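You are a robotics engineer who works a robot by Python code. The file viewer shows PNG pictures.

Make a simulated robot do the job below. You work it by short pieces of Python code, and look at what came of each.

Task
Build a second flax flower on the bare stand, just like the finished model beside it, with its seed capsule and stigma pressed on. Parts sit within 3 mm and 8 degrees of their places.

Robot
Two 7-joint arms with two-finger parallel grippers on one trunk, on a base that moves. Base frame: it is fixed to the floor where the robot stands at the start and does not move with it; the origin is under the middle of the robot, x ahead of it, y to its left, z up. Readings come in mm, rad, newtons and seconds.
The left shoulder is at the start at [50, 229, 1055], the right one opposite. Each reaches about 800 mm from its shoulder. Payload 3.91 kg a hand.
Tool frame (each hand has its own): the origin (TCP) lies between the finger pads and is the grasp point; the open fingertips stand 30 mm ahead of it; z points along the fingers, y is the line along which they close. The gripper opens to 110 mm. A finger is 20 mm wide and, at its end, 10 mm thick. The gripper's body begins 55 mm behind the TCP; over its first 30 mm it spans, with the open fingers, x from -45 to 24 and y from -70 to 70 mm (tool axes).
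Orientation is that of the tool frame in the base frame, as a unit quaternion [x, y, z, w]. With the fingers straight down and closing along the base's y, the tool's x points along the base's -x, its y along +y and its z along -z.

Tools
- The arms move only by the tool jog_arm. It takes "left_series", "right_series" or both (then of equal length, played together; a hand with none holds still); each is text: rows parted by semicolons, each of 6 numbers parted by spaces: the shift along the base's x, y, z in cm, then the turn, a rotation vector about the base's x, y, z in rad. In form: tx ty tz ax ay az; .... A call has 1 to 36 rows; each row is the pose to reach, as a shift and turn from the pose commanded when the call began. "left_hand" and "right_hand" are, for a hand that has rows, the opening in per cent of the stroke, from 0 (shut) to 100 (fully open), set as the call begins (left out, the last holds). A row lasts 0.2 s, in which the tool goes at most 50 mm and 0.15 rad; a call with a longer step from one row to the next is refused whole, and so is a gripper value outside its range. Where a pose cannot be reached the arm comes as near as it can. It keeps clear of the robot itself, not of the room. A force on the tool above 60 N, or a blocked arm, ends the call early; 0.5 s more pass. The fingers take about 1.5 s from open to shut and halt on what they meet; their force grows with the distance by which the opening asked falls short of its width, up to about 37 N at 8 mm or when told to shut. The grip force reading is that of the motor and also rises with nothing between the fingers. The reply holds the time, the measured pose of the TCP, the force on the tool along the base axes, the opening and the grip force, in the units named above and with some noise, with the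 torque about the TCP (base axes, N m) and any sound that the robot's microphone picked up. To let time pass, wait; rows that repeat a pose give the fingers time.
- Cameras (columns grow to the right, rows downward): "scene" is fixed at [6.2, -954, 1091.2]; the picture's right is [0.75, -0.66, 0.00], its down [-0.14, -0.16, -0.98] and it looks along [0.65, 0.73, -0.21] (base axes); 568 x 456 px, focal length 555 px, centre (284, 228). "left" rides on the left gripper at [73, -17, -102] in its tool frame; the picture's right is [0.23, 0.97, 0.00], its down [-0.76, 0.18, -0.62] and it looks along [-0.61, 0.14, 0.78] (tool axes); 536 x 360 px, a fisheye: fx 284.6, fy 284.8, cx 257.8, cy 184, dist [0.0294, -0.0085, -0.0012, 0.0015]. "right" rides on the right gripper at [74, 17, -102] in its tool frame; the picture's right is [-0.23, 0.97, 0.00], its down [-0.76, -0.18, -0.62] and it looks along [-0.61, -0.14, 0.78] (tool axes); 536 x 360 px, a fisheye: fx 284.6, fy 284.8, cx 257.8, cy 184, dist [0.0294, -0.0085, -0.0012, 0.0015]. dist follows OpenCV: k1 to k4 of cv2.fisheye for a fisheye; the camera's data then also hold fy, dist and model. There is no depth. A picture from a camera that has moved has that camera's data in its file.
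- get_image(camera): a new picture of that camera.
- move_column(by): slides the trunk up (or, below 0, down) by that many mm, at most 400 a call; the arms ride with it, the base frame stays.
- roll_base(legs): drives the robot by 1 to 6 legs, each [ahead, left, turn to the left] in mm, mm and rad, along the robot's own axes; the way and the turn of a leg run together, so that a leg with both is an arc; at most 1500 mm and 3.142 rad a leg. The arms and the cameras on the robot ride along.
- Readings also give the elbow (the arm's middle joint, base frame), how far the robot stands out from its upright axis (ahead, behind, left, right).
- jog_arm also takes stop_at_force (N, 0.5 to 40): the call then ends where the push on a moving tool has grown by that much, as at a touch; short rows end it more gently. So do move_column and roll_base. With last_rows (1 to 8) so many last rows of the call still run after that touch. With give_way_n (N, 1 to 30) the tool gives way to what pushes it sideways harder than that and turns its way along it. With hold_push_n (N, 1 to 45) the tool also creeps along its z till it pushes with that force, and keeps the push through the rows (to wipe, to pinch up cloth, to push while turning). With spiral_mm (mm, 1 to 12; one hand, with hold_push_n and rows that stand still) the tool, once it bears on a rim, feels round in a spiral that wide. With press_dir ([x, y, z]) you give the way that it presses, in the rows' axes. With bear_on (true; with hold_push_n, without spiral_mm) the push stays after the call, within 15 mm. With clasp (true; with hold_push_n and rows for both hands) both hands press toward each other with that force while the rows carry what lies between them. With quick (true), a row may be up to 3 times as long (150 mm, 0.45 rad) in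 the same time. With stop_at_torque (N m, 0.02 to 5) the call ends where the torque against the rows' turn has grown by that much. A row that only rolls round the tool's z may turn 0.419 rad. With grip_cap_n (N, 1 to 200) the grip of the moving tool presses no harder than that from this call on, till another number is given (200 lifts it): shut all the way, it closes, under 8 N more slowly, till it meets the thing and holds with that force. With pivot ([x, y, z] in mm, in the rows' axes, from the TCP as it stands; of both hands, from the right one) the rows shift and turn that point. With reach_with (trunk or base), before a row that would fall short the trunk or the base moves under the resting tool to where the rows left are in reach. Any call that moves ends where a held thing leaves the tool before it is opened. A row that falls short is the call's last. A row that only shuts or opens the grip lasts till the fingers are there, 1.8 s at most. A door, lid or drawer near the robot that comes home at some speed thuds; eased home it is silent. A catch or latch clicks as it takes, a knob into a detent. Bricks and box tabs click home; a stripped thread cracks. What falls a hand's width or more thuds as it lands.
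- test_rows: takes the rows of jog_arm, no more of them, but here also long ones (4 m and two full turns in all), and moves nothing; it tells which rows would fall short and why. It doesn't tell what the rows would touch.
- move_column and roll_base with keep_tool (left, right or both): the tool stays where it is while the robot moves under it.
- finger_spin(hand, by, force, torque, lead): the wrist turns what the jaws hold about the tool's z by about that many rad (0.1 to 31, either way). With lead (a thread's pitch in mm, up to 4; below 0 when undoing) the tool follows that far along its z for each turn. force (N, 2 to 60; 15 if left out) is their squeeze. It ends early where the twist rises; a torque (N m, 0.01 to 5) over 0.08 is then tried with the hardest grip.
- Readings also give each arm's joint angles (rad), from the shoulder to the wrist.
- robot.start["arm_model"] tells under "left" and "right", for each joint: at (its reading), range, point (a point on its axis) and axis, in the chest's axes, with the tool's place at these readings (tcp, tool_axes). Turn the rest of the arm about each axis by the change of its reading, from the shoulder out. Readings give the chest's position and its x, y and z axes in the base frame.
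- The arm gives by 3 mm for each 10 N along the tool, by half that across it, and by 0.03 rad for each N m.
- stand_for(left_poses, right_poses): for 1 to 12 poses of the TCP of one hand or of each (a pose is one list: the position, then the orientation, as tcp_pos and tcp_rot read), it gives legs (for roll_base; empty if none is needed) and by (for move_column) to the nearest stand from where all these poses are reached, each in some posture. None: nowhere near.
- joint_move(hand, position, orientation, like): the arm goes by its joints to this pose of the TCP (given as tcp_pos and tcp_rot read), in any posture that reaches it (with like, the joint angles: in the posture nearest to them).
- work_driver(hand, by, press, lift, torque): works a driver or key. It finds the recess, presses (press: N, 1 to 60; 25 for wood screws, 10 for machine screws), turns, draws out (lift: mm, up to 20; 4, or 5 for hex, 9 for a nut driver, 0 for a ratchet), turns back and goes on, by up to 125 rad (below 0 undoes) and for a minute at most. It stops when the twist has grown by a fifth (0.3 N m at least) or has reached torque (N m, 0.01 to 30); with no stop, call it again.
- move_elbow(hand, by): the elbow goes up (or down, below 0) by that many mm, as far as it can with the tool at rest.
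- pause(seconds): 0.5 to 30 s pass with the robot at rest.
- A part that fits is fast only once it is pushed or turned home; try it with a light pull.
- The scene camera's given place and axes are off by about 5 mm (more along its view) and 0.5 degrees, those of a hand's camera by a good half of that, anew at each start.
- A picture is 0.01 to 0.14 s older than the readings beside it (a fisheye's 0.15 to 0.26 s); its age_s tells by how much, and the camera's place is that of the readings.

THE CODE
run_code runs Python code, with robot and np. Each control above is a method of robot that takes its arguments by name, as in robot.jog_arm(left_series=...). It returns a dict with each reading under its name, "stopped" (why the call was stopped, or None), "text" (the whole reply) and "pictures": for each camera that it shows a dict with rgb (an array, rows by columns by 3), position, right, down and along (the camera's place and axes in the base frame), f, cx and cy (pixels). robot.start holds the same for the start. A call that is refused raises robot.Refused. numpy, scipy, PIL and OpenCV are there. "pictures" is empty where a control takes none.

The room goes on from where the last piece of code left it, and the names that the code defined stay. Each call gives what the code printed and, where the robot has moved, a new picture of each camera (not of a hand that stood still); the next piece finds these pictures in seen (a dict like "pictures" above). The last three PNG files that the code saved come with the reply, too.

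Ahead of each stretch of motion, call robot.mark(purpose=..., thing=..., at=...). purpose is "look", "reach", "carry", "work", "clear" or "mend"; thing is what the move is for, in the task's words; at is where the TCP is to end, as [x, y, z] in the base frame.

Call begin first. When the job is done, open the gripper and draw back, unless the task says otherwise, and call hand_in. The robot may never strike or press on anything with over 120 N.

Request:
begin()

```text
The code runs in /workdir/runs/start0.
clock: 0.0
left_tcp_pos: [249.3, 145.7, 1068.3]
left_tcp_rot: [-0.001, 1.0, -0.001, 0.001]
left_contact_force: [-0.1, -0.1, -0.3]
left_ft_torque: [0.01, 0.01, 0.01]
left_finger_gap: 110.0
left_grasp_force: 0.0
left_joint angles: [2.178, 0.801, -1.365, 2.258, -0.824, 1.759, -1.562]
left_elbow: [234.8, 436.7, 1191.2]
right_tcp_pos: [395.1, -129.4, 1086.7]
right_tcp_rot: [0.0, 1.0, -0.001, 0.001]
right_contact_force: [0.3, -0.8, -0.4]
right_ft_torque: [-0.01, 0.01, 0.0]
right_finger_gap: 109.9
right_grasp_force: 0.0
right_joint angles: [1.874, 0.578, -1.227, 1.745, -1.197, 2.011, -1.845]
right_elbow: [306.0, -383.7, 1144.1]
trunk travel left (down, up): [-275.0, 228.0]
robot x, y, heading: [-2.9, -1.6, -0.003]
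stands out: [441.0, 295.0, 502.0, 450.0]
chest position: [-0.6, -0.2, 1055.0]
chest axes: [[1.0, 0.0, 0.0], [0.0, 1.0, 0.0], [0.0, 0.0, 1.0]]
at 0 s; pictures: scene, right, left
```

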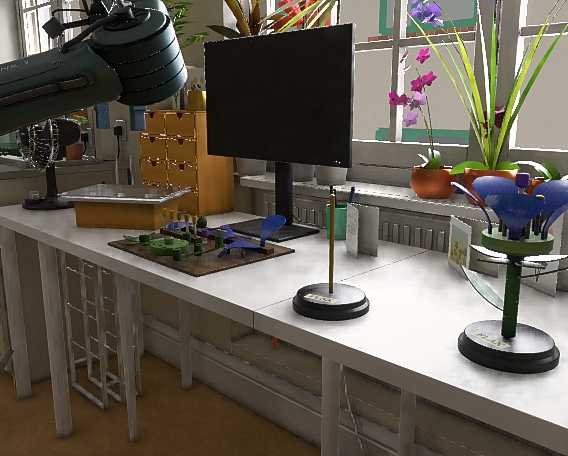

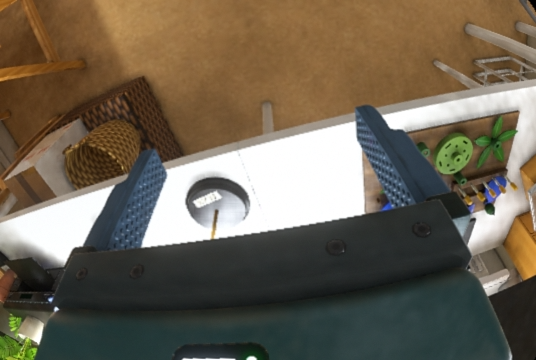

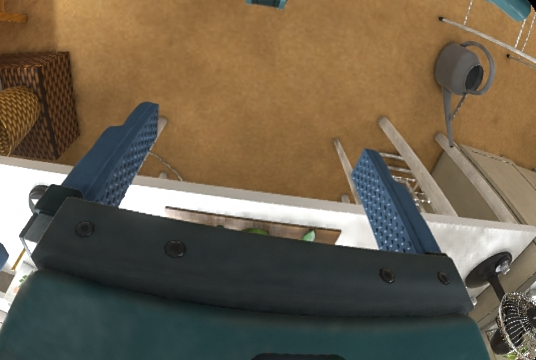

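```python
import numpy as np, cv2, json
from PIL import Image
st=robot.start
print(st.keys())
for k,v in st.items():
    if k not in('pictures','text'): print(k,v)
for c,p in st['pictures'].items():
    print(c,{k:v for k,v in p.items() if k!='rgb'})
def up(rgb,box,s,name):
    x0,y0,x1,y1=box
    im=cv2.resize(np.ascontiguousarray(rgb[y0:y1,x0:x1]),None,fx=s,fy=s,interpolation=cv2.INTER_CUBIC)
    Image.fromarray(im).save(name)
sc=st['pictures']['scene']['rgb']
up(sc,(100,180,310,290),6,'a.png')
up(sc,(420,150,568,390),5,'b.png')
up(st['pictures']['right']['rgb'],(350,90,536,240),6,'c.png')
```

```text
dict_keys(['stopped', 'text', 'clock', 'left_tcp_pos', 'left_tcp_rot', 'left_contact_force', 'left_ft_torque', 'left_finger_gap', 'left_grasp_force', 'left_joint angles', 'left_elbow', 'right_tcp_pos', 'right_tcp_rot', 'right_contact_force', 'right_ft_torque', 'right_finger_gap', 'right_grasp_force', 'right_joint angles', 'right_elbow', 'trunk travel left (down, up)', 'robot x, y, heading', 'stands out', 'chest position', 'chest axes', 'pictures', 'arm_model'])
stopped None
clock 0.0
left_tcp_pos [249.3, 145.7, 1068.3]
left_tcp_rot [-0.001, 1.0, -0.001, 0.001]
left_contact_force [-0.1, -0.1, -0.3]
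left_ft_torque [0.01, 0.01, 0.01]
left_finger_gap 110.0
left_grasp_force 0.0
left_joint angles [2.178, 0.801, -1.365, 2.258, -0.824, 1.759, -1.562]
left_elbow [234.8, 436.7, 1191.2]
right_tcp_pos [395.1, -129.4, 1086.7]
right_tcp_rot [0.0, 1.0, -0.001, 0.001]
right_contact_force [0.3, -0.8, -0.4]
right_ft_torque [-0.01, 0.01, 0.0]
right_finger_gap 109.9
right_grasp_force 0.0
right_joint angles [1.874, 0.578, -1.227, 1.745, -1.197, 2.011, -1.845]
right_elbow [306.0, -383.7, 1144.1]
trunk travel left (down, up) [-275.0, 228.0]
robot x, y, heading [-2.9, -1.6, -0.003]
stands out [441.0, 295.0, 502.0, 450.0]
chest position [-0.6, -0.2, 1055.0]
chest axes [[1.0, 0.0, 0.0], [0.0, 1.0, 0.0], [0.0, 0.0, 1.0]]
arm_model {'left': {'at': [2.17747, 0.80146, -1.36397, 2.25793, -0.82397, 1.75929, -1.56207], 'range': [[-1.15192, 2.96706], [-0.40143, 2.56563], [-2.56563, 2.56563], [0.03491, 2.51327], [-2.86234, 2.86234], [-2.00713, 2.00713], [-3.00197, 3.00197]], 'point': [[50.0, 164.6, 0.0], [50.0, 229.0, 0.0], [103.2, 295.8, 36.9], [236.4, 438.1, 134.4], [250.4, 346.3, 165.8], [249.1, 145.9, 204.3], [249.2, 145.9, 149.3]], 'axis': [[0.0, -1.0, 0.0], [-0.5702, 0.0, 0.8215], [-0.5715, -0.7184, -0.3967], [0.6792, -0.1428, -0.7199], [0.0065, 0.982, -0.1886], [1.0, -0.0065, 0.001], [-0.001, 0.0013, 1.0]], 'slides': [False, False, False, False, False, False, False], 'tcp': [249.3, 145.7, 14.3], 'tool_axes': [[-1.0, -0.0023, -0.001], [-0.0023, 1.0, -0.0013], [0.001, -0.0013, -1.0]]}, 'right': {'at': [1.87501, 0.57735, -1.22627, 1.74498, -1.19764, 2.00992, -1.84394], 'range': [[-1.15192, 2.96706], [-0.40143, 2.56563], [-2.56563, 2.56563], [0.03491, 2.51327], [-2.86234, 2.86234], [-2.00713, 2.00713], [-3.00197, 3.00197]], 'point': [[50.0, -164.6, 0.0], [50.0, -229.0, 0.0], [124.3, -279.8, 23.3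], [305.6, -382.4, 87.3], [346.2, -306.8, 134.8], [396.1, -129.0, 221.5], [396.0, -129.0, 166.5]], 'axis': [[0.0, -1.0, 0.0], [0.2996, 0.0, -0.9541], [0.7994, -0.5458, 0.251], [-0.4578, -0.283, 0.8428], [0.2445, 0.8714, 0.4254], [-0.9628, 0.2701, 0.0002], [-0.0002, 0.0002, -1.0]], 'slides': [False, False, False, False, False, False, False], 'tcp': [396.0, -129.0, 31.5], 'tool_axes': [[-1.0, 0.0003, 0.0002], [0.0003, 1.0, 0.0002], [-0.0002, 0.0002, -1.0]]}}
scene {'position': array([   6.2, -954. , 1091.2]), 'right': array([ 0.7485, -0.6631,  0.    ]), 'down': array([-0.1425, -0.1609, -0.9766]), 'along': array([ 0.6476,  0.731 , -0.2149]), 'f': 554.8, 'cx': 284.0, 'cy': 228.0, 'age_s': 0.034}
right {'position': array([ 322.4, -110.9, 1188.9]), 'right': array([ 2.264e-01,  9.741e-01, -4.000e-04]), 'down': array([ 0.7626, -0.177 ,  0.6223]), 'along': array([ 0.606 , -0.1412, -0.7828]), 'f': 284.6, 'cx': 257.8, 'cy': 184.0, 'fy': 284.8, 'dist': array([ 0.0294, -0.0085, -0.0012,  0.0015]), 'model': 'fisheye', 'age_s': 0.152}
left {'position': array([ 175.6,  127. , 1171.2]), 'right': array([-0.2301,  0.9731, -0.0023]), 'down': array([0.7604, 0.1812, 0.6237]), 'along': array([ 0.6074,  0.1418, -0.7816]), 'f': 284.6, 'cx': 257.8, 'cy': 184.0, 'fy': 284.8, 'dist': array([ 0.0294, -0.0085, -0.0012,  0.0015]), 'model': 'fisheye', 'age_s': 0.198}
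at 0 s; pictures: a.png, b.png, c.png
```

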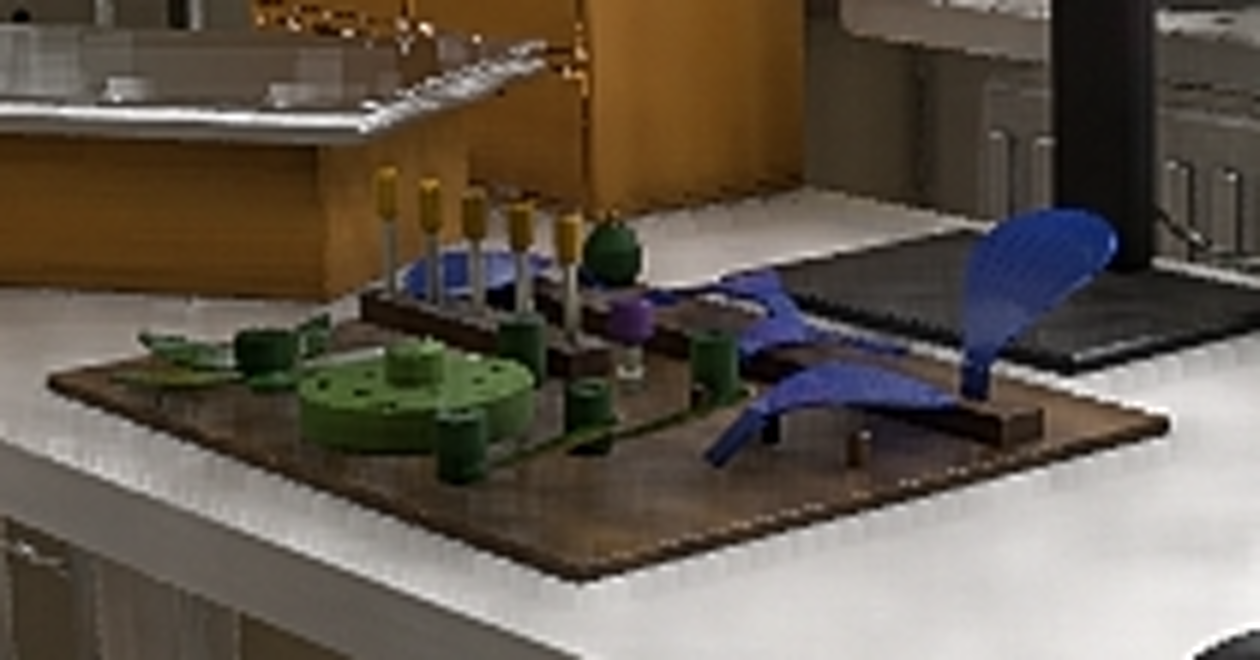

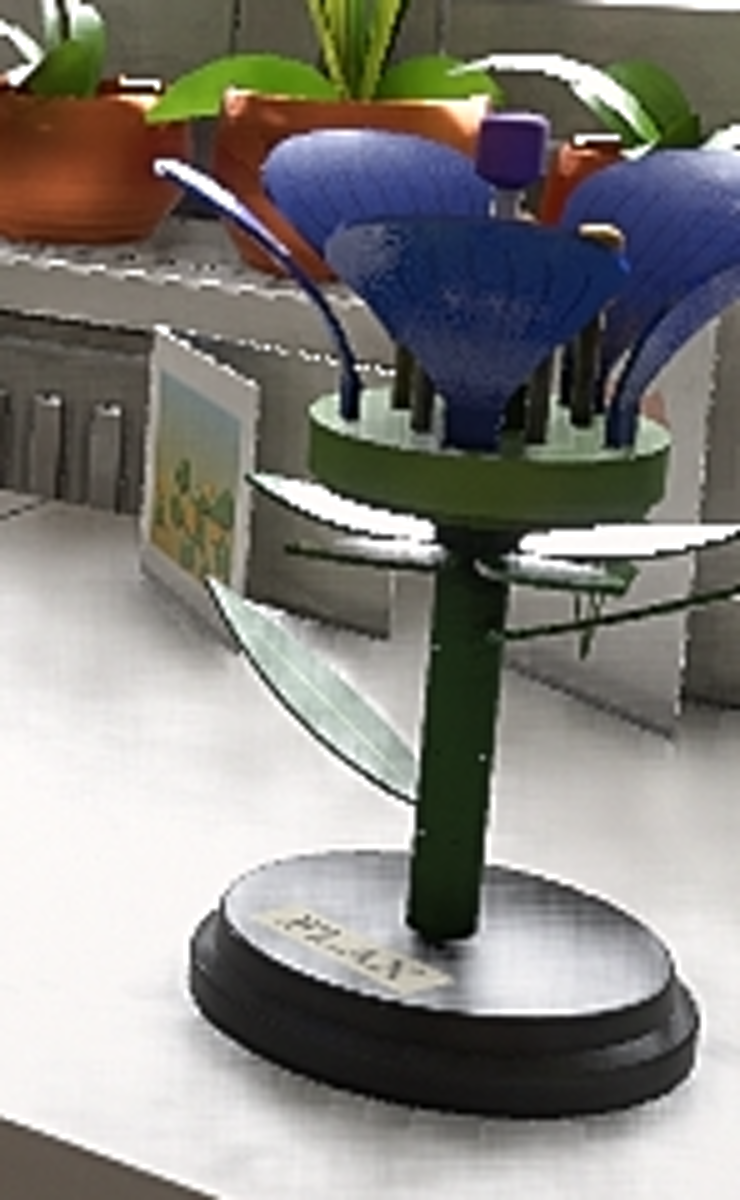

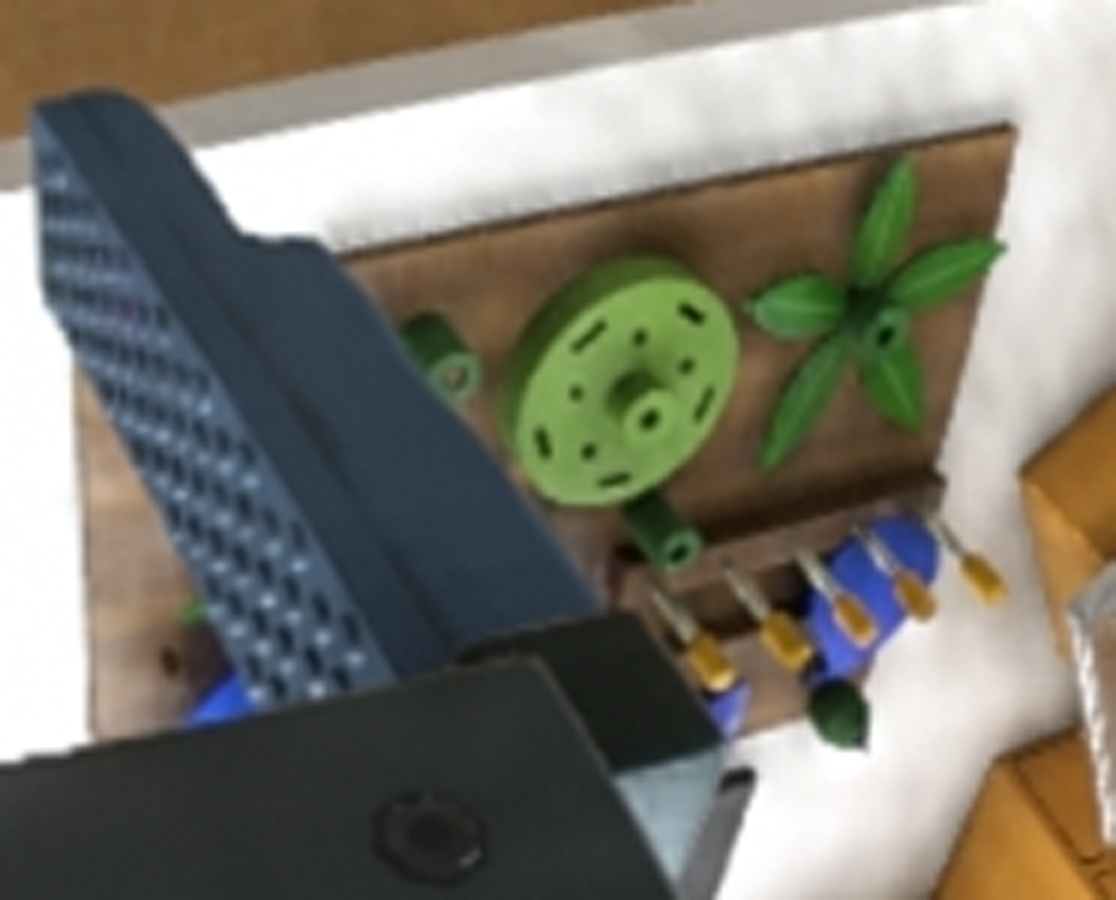

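```python
from scipy.spatial.transform import Rotation as Rot
from scipy.optimize import least_squares
np.set_printoptions(precision=2,suppress=True,linewidth=160)
def camR(p): return np.array([p['right'],p['down'],p['along']],float)
def ray(p,u,v):
    if p.get('model')=='fisheye':
        x=(u-p['cx'])/p['f']; y=(v-p['cy'])/p['fy']; td=np.hypot(x,y); k=p['dist']; t=td
        for _ in range(12):
            t=t-(t*(1+k[0]*t**2+k[1]*t**4+k[2]*t**6+k[3]*t**8)-td)/(1+3*k[0]*t**2+5*k[1]*t**4+7*k[2]*t**6+9*k[3]*t**8)
        d=np.array([x/td*np.sin(t),y/td*np.sin(t),np.cos(t)]) if td>1e-9 else np.array([0,0,1.])
    else:
        d=np.array([(u-p['cx'])/p['f'],(v-p['cy'])/p['f'],1.])
    d=camR(p).T@d
    return d/np.linalg.norm(d)
def proj(p,X):
    X=np.asarray(X,float); one=X.ndim==1; X=np.atleast_2d(X)
    c=(X-p['position'])@camR(p).T
    if p.get('model')=='fisheye':
        r=np.hypot(c[:,0],c[:,1])+1e-12; t=np.arctan2(r,c[:,2]); k=p['dist']
        td=t*(1+k[0]*t**2+k[1]*t**4+k[2]*t**6+k[3]*t**8)
        o=np.c_[p['cx']+p['f']*td*c[:,0]/r,p['cy']+p['fy']*td*c[:,1]/r]
    else:
        o=np.c_[p['cx']+p['f']*c[:,0]/c[:,2],p['cy']+p['f']*c[:,1]/c[:,2]]
    return o[0] if one else o
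def onz(p,u,v,z):
    d=ray(p,u,v); return p['position']+d*(z-p['position'][2])/d[2]
def tri(*obs):
    A=np.zeros((3,3));b=np.zeros(3)
    for p,u,v in obs:
        d=ray(p,u,v);M=np.eye(3)-np.outer(d,d);A+=M;b+=M@p['position']
    X=np.linalg.solve(A,b)
    return X,np.array([np.linalg.norm(proj(p,X)-[u,v]) for p,u,v in obs])
def snap(cam,n=6):
    ps=[]
    for i in range(n):
        r=robot.get_image(camera=cam); ps.append(r['pictures'][cam])
    p=dict(ps[-1]); p['rgb']=np.mean([q['rgb'].astype(float) for q in ps],0).round().astype(np.uint8)
    for k in('position','right','down','along'): p[k]=np.mean([q[k] for q in ps],0)
    p['reply']={k:v for k,v in r.items() if k!='pictures'}
    return p
def view(p,box,s,name,pts=None,gamma=1.0,step=10,lines=None):
    x0,y0,x1,y1=box
    rgb=p['rgb'] if isinstance(p,dict) else p
    im=np.ascontiguousarray(rgb[y0:y1,x0:x1])
    if gamma!=1: im=(255*(im/255.)**gamma).astype(np.uint8)
    im=cv2.resize(im,None,fx=s,fy=s,interpolation=cv2.INTER_CUBIC)
    T=lambda q:(int(round((q[0]-x0+.5)*s-.5)),int(round((q[1]-y0+.5)*s-.5)))
    for u in range((x0//step+1)*step,x1,step):
        a=T((u,y0))[0]; cv2.line(im,(a,0),(a,7),(255,0,0),1); cv2.putText(im,str(u),(a-12,19),0,.38,(255,0,0),1)
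    for v in range((y0//step+1)*step,y1,step):
        a=T((x0,v))[1]; cv2.line(im,(0,a),(7,a),(255,0,0),1); cv2.putText(im,str(v),(9,a+4),0,.38,(255,0,0),1)
    if pts is not None:
        for q in pts: cv2.circle(im,T(q),2,(255,0,255),-1)
    if lines is not None:
        for L in lines: cv2.polylines(im,[np.array([T(q) for q in L],np.int32)],False,(255,255,0),1)
    Image.fromarray(im).save(name)
S0=snap('scene',10); R0=snap('right',6); L0=snap('left',6)
print(R0['reply'].keys()); print(R0['reply']['text'])
view(S0,(100,195,305,285),7,'a.png',gamma=.7)
view(S0,(440,160,568,380),6,'b.png',gamma=.65)
view(R0,(170,160,280,250),10,'c.png')
```

```text
dict_keys(['stopped', 'text', 'taken'])
taken
at 0 s; pictures: a.png, b.png, c.png
```

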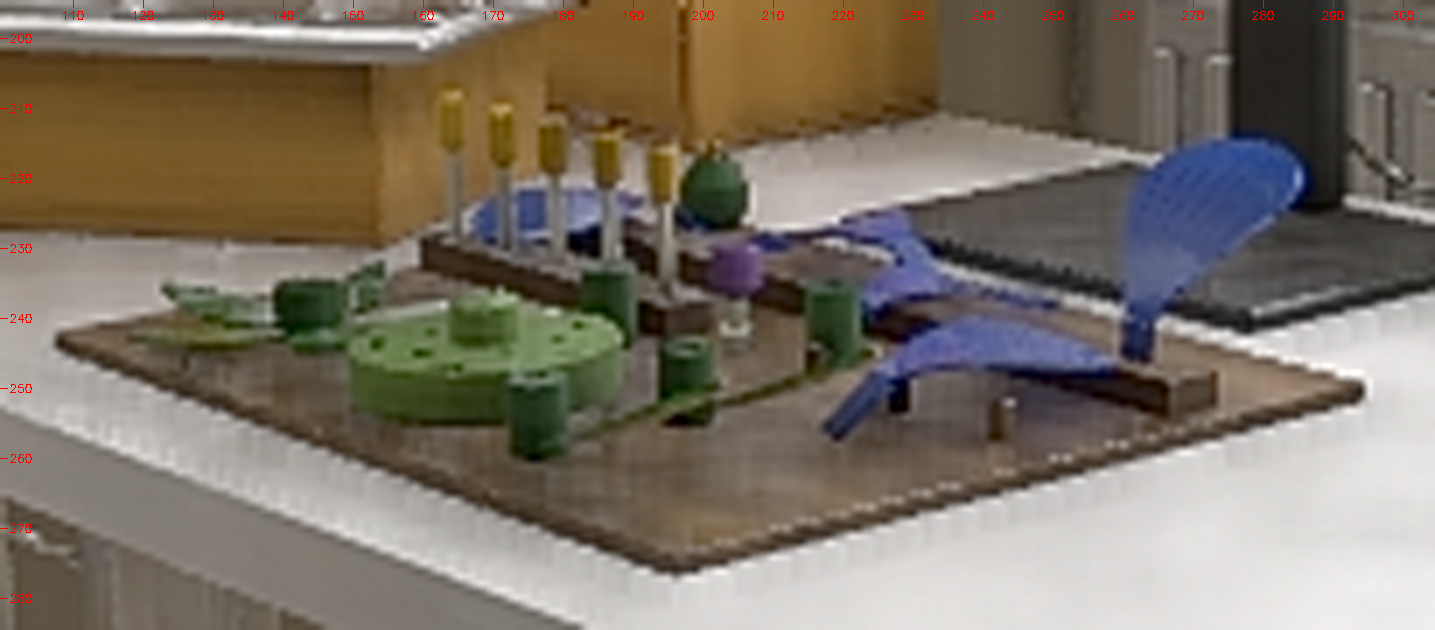

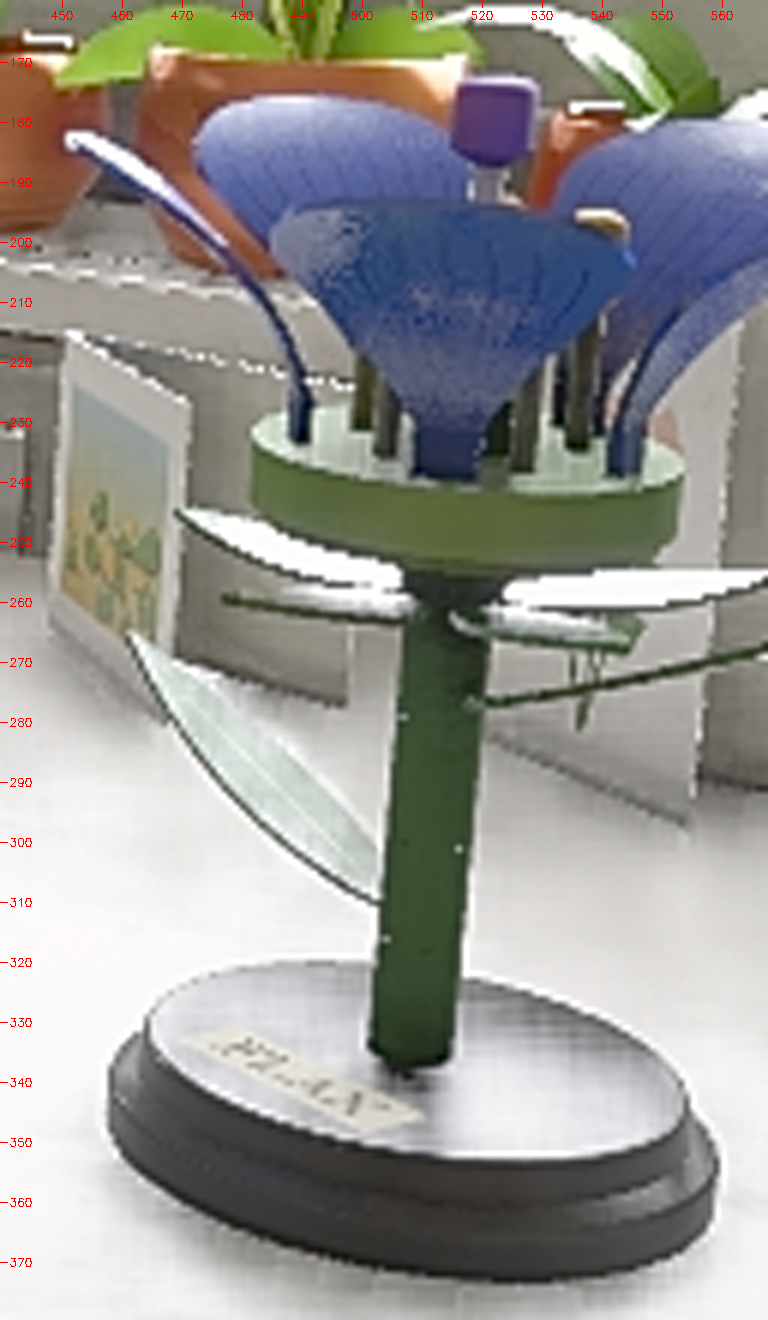

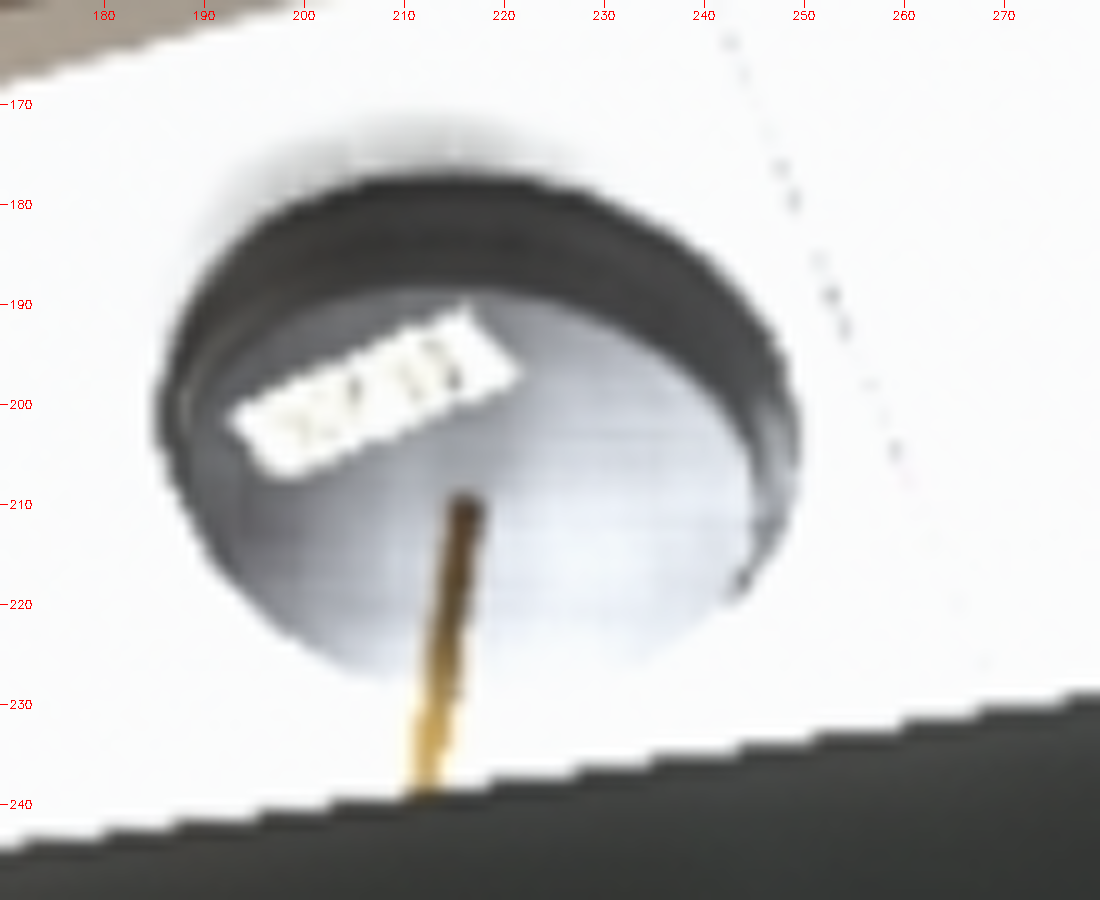

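```python
view(S0,(280,175,390,330),8,'a.png',gamma=.8)
view(R0,(400,95,536,225),9,'b.png',gamma=.8)
print('rod foot',tri((S0,331,292),(R0,216,210.5)))
print('board corner',tri((S0,107.5,243),(R0,519,110.5)))
print('disc hub',tri((S0,169,238),(R0,458,159.5)))
print('calyx hub',tri((S0,144,235.5),(R0,497,145)))
print('tube',tri((S0,186.5,233),(R0,463,181.5)))
print('tube2',tri((S0,176.5,248.5),(R0,425.5,152.5)))
print('capsule',tri((S0,201.5,222),(R0,489,208)))
print('anther1',tri((S0,164,211.5),(R0,513.5,186)))
print('anther5',tri((S0,194.5,219.5),(R0,467.5,200)))
```

```text
rod foot (array([ 706.27, -291.07,  759.46]), array([0.86, 0.76]))
board corner (array([601.05, 423.09, 736.75]), array([0.33, 0.34]))
disc hub (array([674.88, 228.3 , 773.47]), array([0.18, 0.21]))
calyx hub (array([669.11, 349.6 , 759.07]), array([0.57, 0.64]))
tube (array([744.97, 261.71, 769.43]), array([0.34, 0.38]))
tube2 (array([647.31, 147.57, 767.07]), array([0.29, 0.33]))
capsule (array([879.51, 398.68, 757.86]), array([0.62, 0.68]))
anther1 (array([763.49, 405.8 , 803.58]), array([0.16, 0.18]))
anther5 (array([771.96, 262.79, 801.64]), array([0.06, 0.08]))
at 0 s; pictures: a.png, b.png
```

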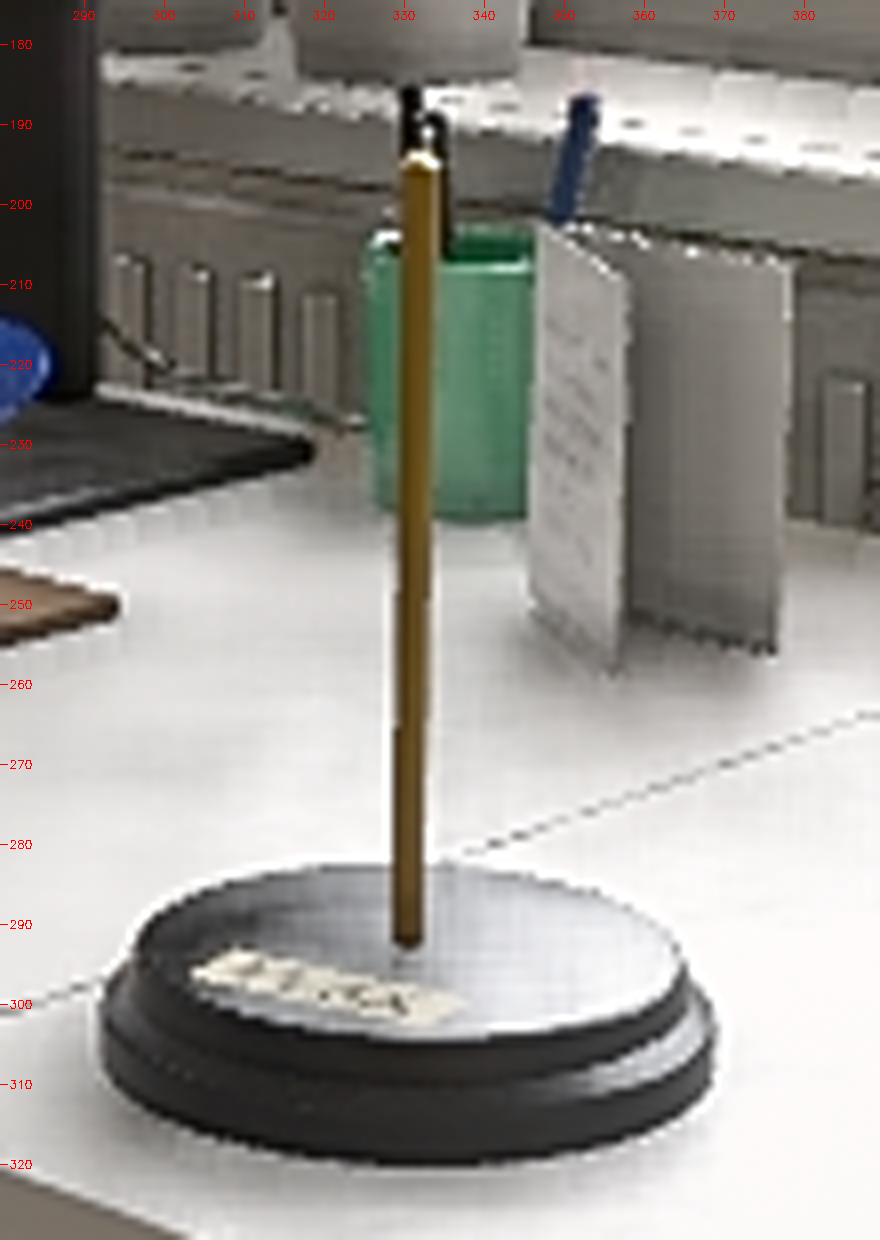

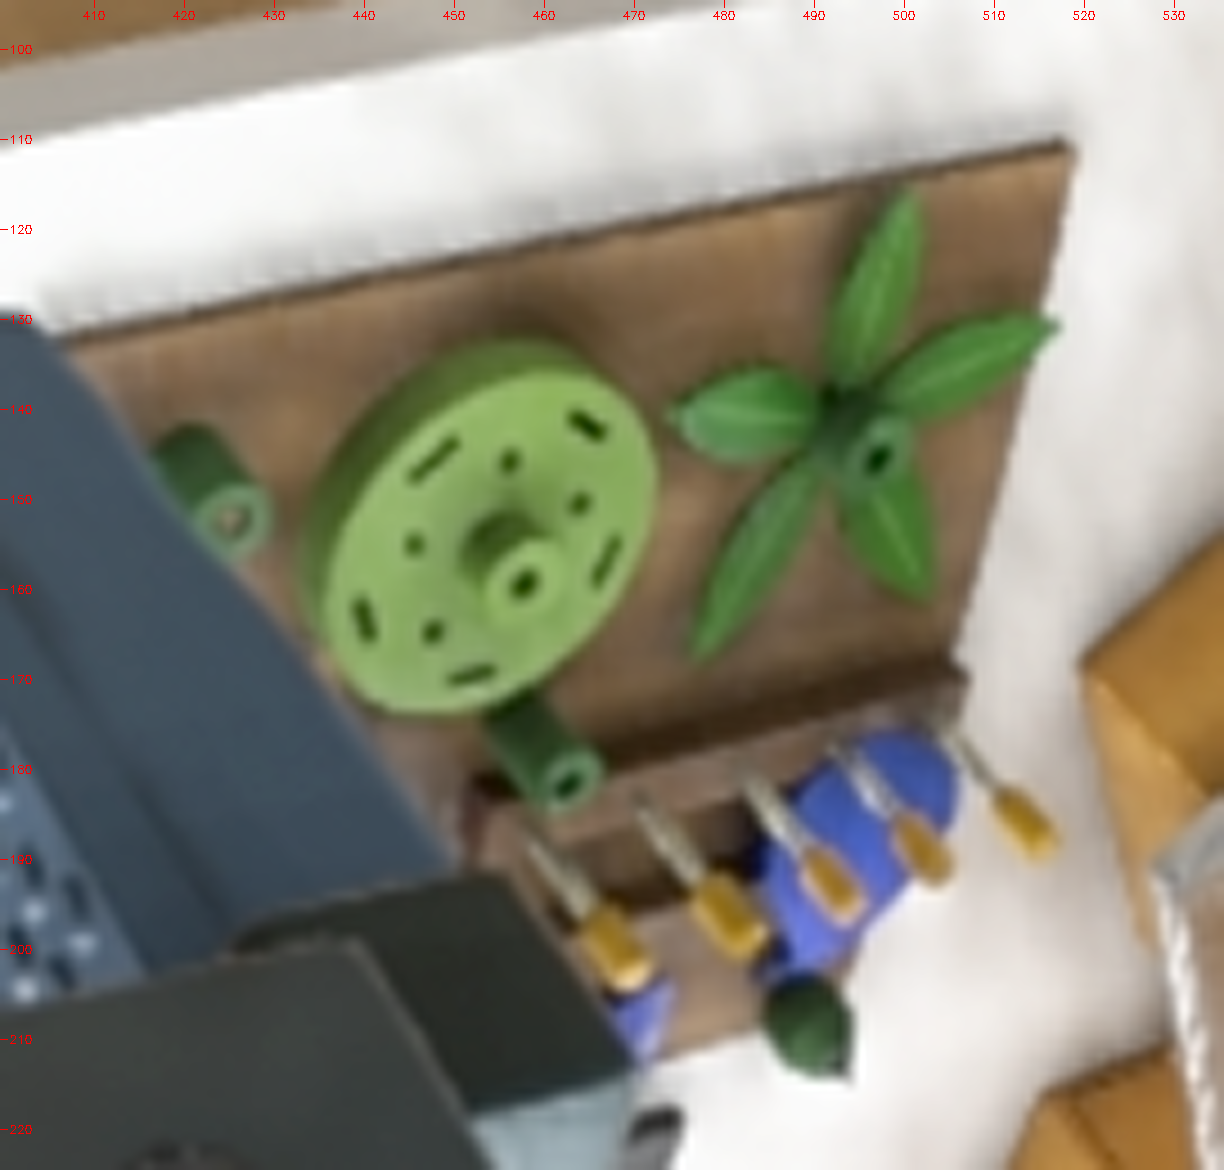

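```python
for n,(u,v) in dict(edge1=(254,311),edge2=(568,428),edge3=(0,213),bc1=(196,276),bc2=(294,252),bc3=(108,245),monbase1=(278,242),monbase2=(318,232),monbase3=(228,229),box1=(153,229),box2=(75,226),card=(356,258),cup=(336,240),drawers=(197,217)).items():
    print(n,onz(S0,u,v,730))
print('model foot',onz(S0,508,335,759.5))
def at_xy(p,u,v,xy):
    d=ray(p,u,v); o=p['position']; t=np.dot(np.array(xy)-o[:2],d[:2])/np.dot(d[:2],d[:2]); return o+t*d
print('rod top',at_xy(S0,332,194,(706,-291)))
M=onz(S0,508,335,759.5)[:2]
for n,(u,v) in dict(j1=(510,315),j2=(511,297),j3=(513,276),calyxbot=(514,261),disctop=(517,234),stigbot=(521,186),stigtop=(522,173)).items(): print(n,at_xy(S0,u,v,M))
for u,v in[(268,135),(240,150),(120,185),(440,100),(500,90)]: print('R',onz(R0,u,v,730))
print('leg foot',onz(R0,267,103,0),onz(L0,163,120,0),onz(L0,337,141,0),onz(L0,383,120,0))
print(onz(S0,133,440,0),onz(S0,64,436,0),onz(S0,186,389,0))
view(R0,(0,0,536,360),2,'a.png',step=50); view(L0,(0,0,536,360),2,'b.png',step=50); view(S0,(0,0,568,456),2,'c.png',step=50,gamma=.7)
q=[0,1,0,0]
print(robot.stand_for(left_poses=[[880,400,760]+q,[706,-291,960]+q,[706,-291,780]+q,[647,147,760]+q])['text'])
print(robot.stand_for(right_poses=[[880,400,760]+q,[706,-291,960]+q,[706,-291,780]+q,[647,147,760]+q])['text'])
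```

```text
edge1 [ 592.33 -210.81  730.  ]
edge2 [ 630.15 -741.49  730.  ]
edge3 [ 520.32 1105.53  730.  ]
bc1 [629.38  38.   730.  ]
bc2 [926.14  46.23 730.  ]
bc3 [604.87 427.55 730.  ]
monbase1 [965.07 152.94 730.  ]
monbase2 [1133.12  167.65  730.  ]
monbase3 [959.45 375.77 730.  ]
box1 [790.76 525.21 730.  ]
box2 [631.86 722.95 730.  ]
card [1000.63  -95.56  730.  ]
cup [1099.9    64.25  730.  ]
drawers [990.86 594.29 730.  ]
model foot [ 764.87 -598.45  759.5 ]
rod top [ 705.85 -290.84  940.76]
j1 [ 764.96 -598.63  790.98]
j2 [ 764.57 -597.81  818.71]
j3 [ 764.6  -597.88  850.73]
calyxbot [ 764.38 -597.41  873.2 ]
disctop [ 764.67 -598.01  913.15]
stigbot [ 764.42 -597.49  981.93]
stigtop [ 764.31 -597.25 1000.11]
R [ 570.54 -149.64  730.  ]
R [ 590.1  -207.88  730.  ]
R [ 611.   -493.44  730.  ]
R [556.76 191.93 730.  ]
R [548.7  352.47 730.  ]
leg foot [ 804.5 -181.5    0. ] [ 816.85 -178.49    0.  ] [738.81 650.33   0.  ] [568.03 830.02   0.  ]
[728.8  623.19   0.  ] [564.66 799.36   0.  ] [1044.25  801.01    0.  ]
legs: [[375.0, -150.0, 0.0]]
by: 0.0
legs: [[375.0, 300.0, 0.0]]
by: 0.0
at 0 s; pictures: scene, a.png, b.png, c.png
```

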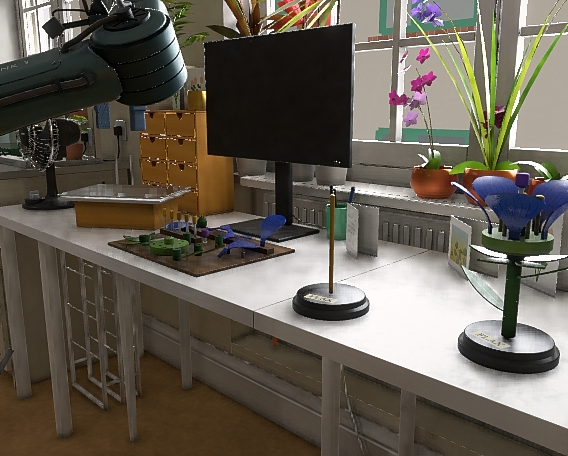

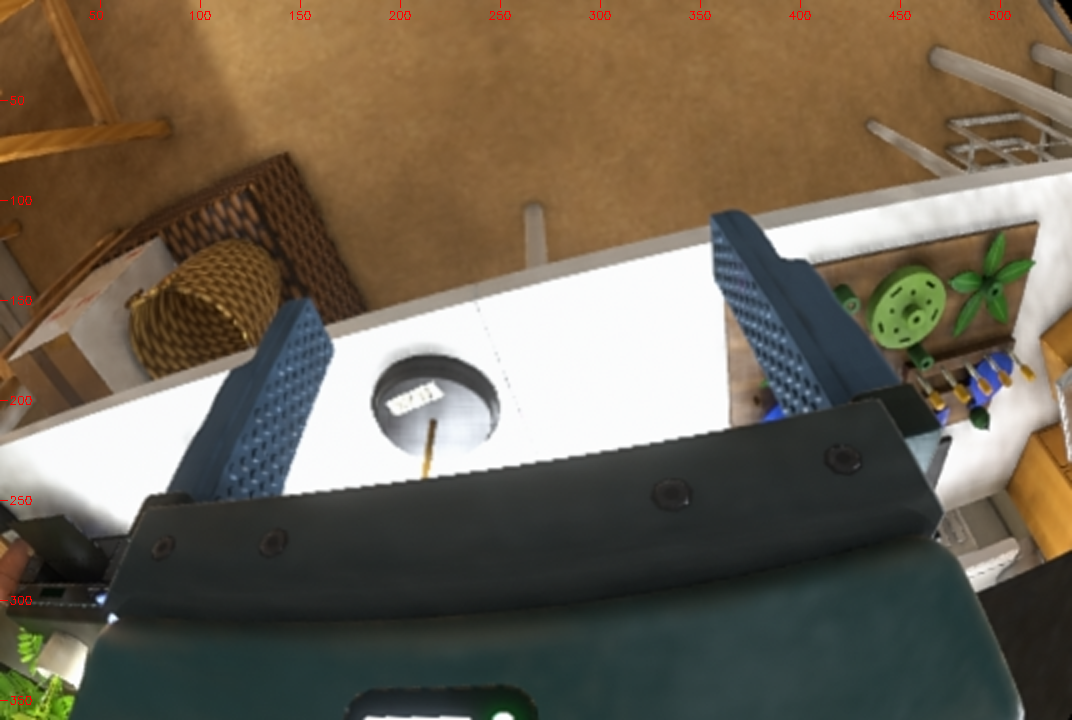

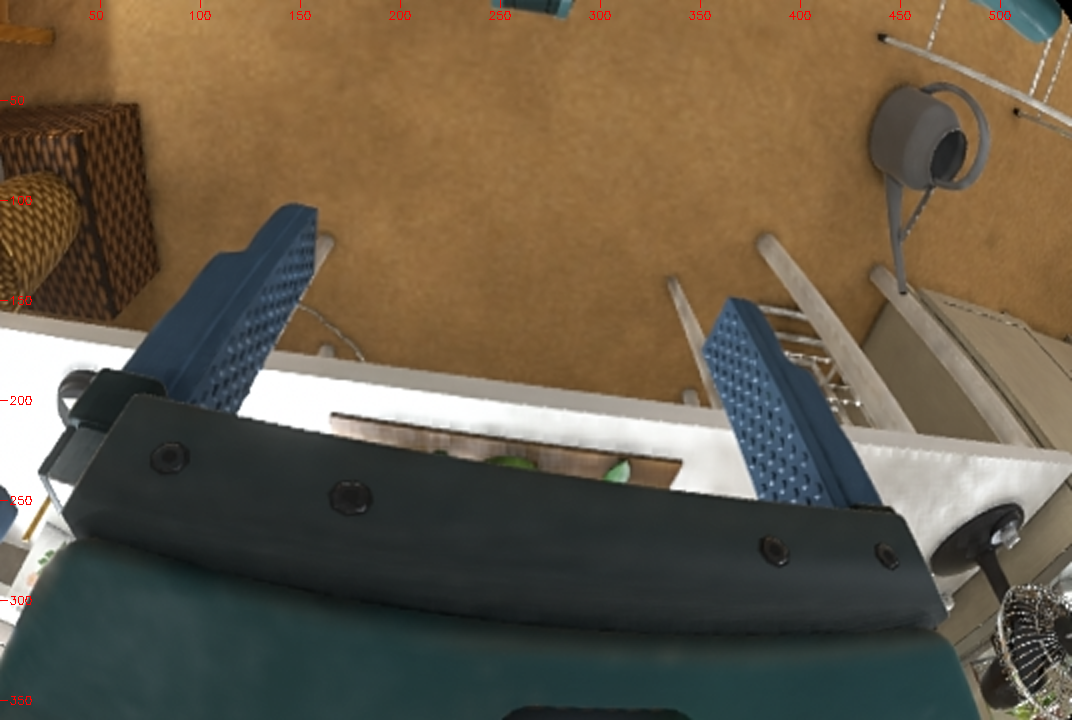

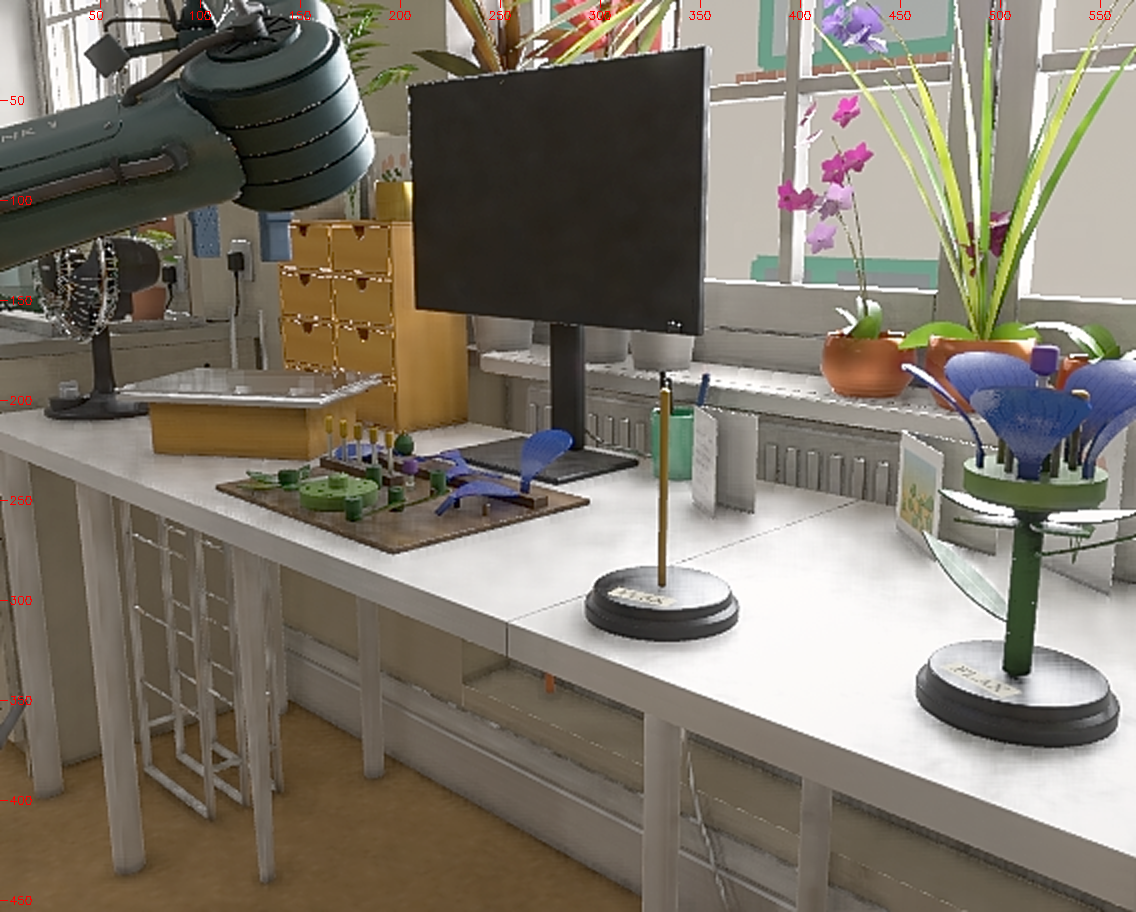

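```python
print('box floor corners R',onz(R0,183,157,0),onz(R0,144,77,0),onz(R0,144,77,300),'L',onz(L0,79,135,0),onz(L0,68,52,0))
print('box top corner',tri((R0,144,77),(L0,68,52)))
print('box floor corner',tri((R0,183,157),(L0,79,135)))
print('easel foot',tri((R0,84,64),(L0,26,17)),onz(R0,84,64,0))
print('base front?',onz(L0,265,8,0),onz(L0,265,8,200),onz(L0,265,8,300))
print('can',onz(L0,460,70,100))
AM=st['arm_model']
def fk(hand,q,chest):
    m=AM[hand]; R=np.eye(3); t=np.zeros(3); pts=[];axs=[]
    for i in range(7):
        p=np.array(m['point'][i]);a=np.array(m['axis'][i]);a=a/np.linalg.norm(a)
        pts.append(R@p+t);axs.append(R@a)
        Ri=Rot.from_rotvec(a*(q[i]-m['at'][i])).as_matrix()
        t=R@(p-Ri@p)+t;R=R@Ri
    P=R@np.array(m['tcp'])+t; Rt=R@np.array(m['tool_axes']).T
    return P+chest,Rt,np.array(pts)+chest,np.array(axs)
def ik(hand,P,Rt,chest,q0,it=80):
    q=np.array(q0,float);rg=np.array(AM[hand]['range'])
    for k in range(it):
        p,R,pts,axs=fk(hand,q,chest)
        e=np.r_[(P-p)/300,Rot.from_matrix(Rt@R.T).as_rotvec()]
        if np.linalg.norm(e)<1e-4: break
        J=np.r_[np.cross(axs,p-pts).T/300,axs.T]
        free=np.ones(7,bool)
        for _ in range(3):
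            Jf=J*free; dq=Jf.T@np.linalg.solve(Jf@Jf.T+1e-3*np.eye(6),e)
            bad=((q+dq<rg[:,0]+.03)&(dq<0))|((q+dq>rg[:,1]-.03)&(dq>0))
            if not (bad&free).any(): break
            free&=~bad
        n=np.abs(dq).max()
        q=np.clip(q+dq*min(1,.3/max(n,1e-9)),rg[:,0]+.03,rg[:,1]-.03)
    p,R,pts,axs=fk(hand,q,chest)
    return q,np.linalg.norm(P-p),np.linalg.norm(Rot.from_matrix(Rt@R.T).as_rotvec()),pts
print(fk('left',st['left_joint angles'],np.array(st['chest position']))[0])
print(robot.test_rows(right_series="10 -30 0 0 0 0")['text'])
```

```text
box floor corners R [ 986.53 -655.6     0.  ] [ 539.49 -679.4    -0.  ] [ 484.71 -535.95  300.  ] L [ 983.29 -649.94    0.  ] [ 538.55 -677.54    0.  ]
box top corner (array([ 541.1 , -683.39,   -8.44]), array([0.01, 0.01]))
box floor corner (array([1001.73, -667.89,  -26.96]), array([0.01, 0.  ]))
easel foot (array([ 377.62, -974.93,  -43.3 ]), array([0.01, 0.03])) [ 375.53 -944.69    0.  ]
base front? [239.9  167.87   0.  ] [228.92 160.89 200.  ] [223.43 157.4  300.  ]
can [ 188.21 1030.04  100.  ]
[ 248.7   145.44 1069.17]
every row is in reach
at 0 s; pictures: scene
```

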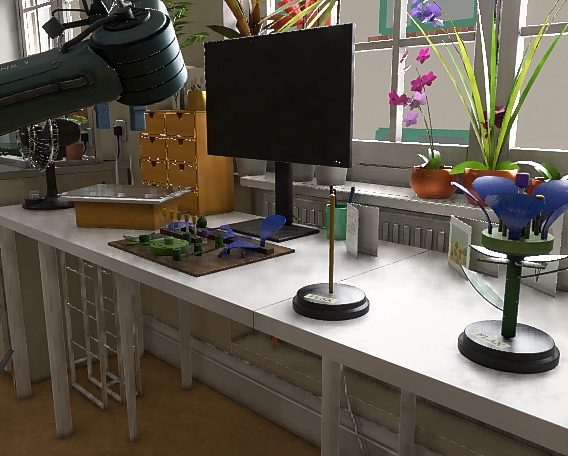

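```python
robot.mark(purpose="reach",thing="flower parts on the board",at=[579,36,1068])
r=robot.roll_base(legs=[[330,-110,0]])
print(r['text'])
LAST=r
S1=snap('scene'); R1=snap('right'); L1=snap('left')
view(R1,(0,0,536,360),2,'a.png',step=50); view(L1,(0,0,536,360),2,'b.png',step=50); view(S1,(0,0,568,456),2,'c.png',step=50,gamma=.7)
```

```text
clock: 2.4
left_tcp_pos: [581.7, 36.7, 1070.0]
left_tcp_rot: [-0.002, 1.0, -0.001, 0.0]
left_contact_force: [-0.6, 0.3, 0.1]
left_ft_torque: [0.01, 0.02, 0.05]
left_finger_gap: 110.0
left_grasp_force: 0.0
left_joint angles: [2.178, 0.801, -1.365, 2.258, -0.824, 1.759, -1.562]
left_elbow: [567.5, 327.0, 1188.4]
right_tcp_pos: [730.3, -237.8, 1086.2]
right_tcp_rot: [-0.003, 1.0, -0.001, 0.0]
right_contact_force: [0.5, -0.2, -0.3]
right_ft_torque: [0.05, -0.01, 0.02]
right_finger_gap: 109.9
right_grasp_force: 0.0
right_joint angles: [1.874, 0.578, -1.227, 1.745, -1.197, 2.011, -1.845]
right_elbow: [649.1, -493.4, 1144.5]
trunk travel left (down, up): [-275.0, 228.0]
robot x, y, heading: [333.4, -110.8, 0.002]
stands out: [441.0, 295.0, 502.0, 450.0]
chest position: [333.1, -110.2, 1055.8]
chest axes: [[1.0, 0.0031, 0.0003], [-0.0031, 1.0, -0.0002], [-0.0003, 0.0002, 1.0]]
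at 2 s; pictures: scene, right, left, a.png, b.png, c.png
```

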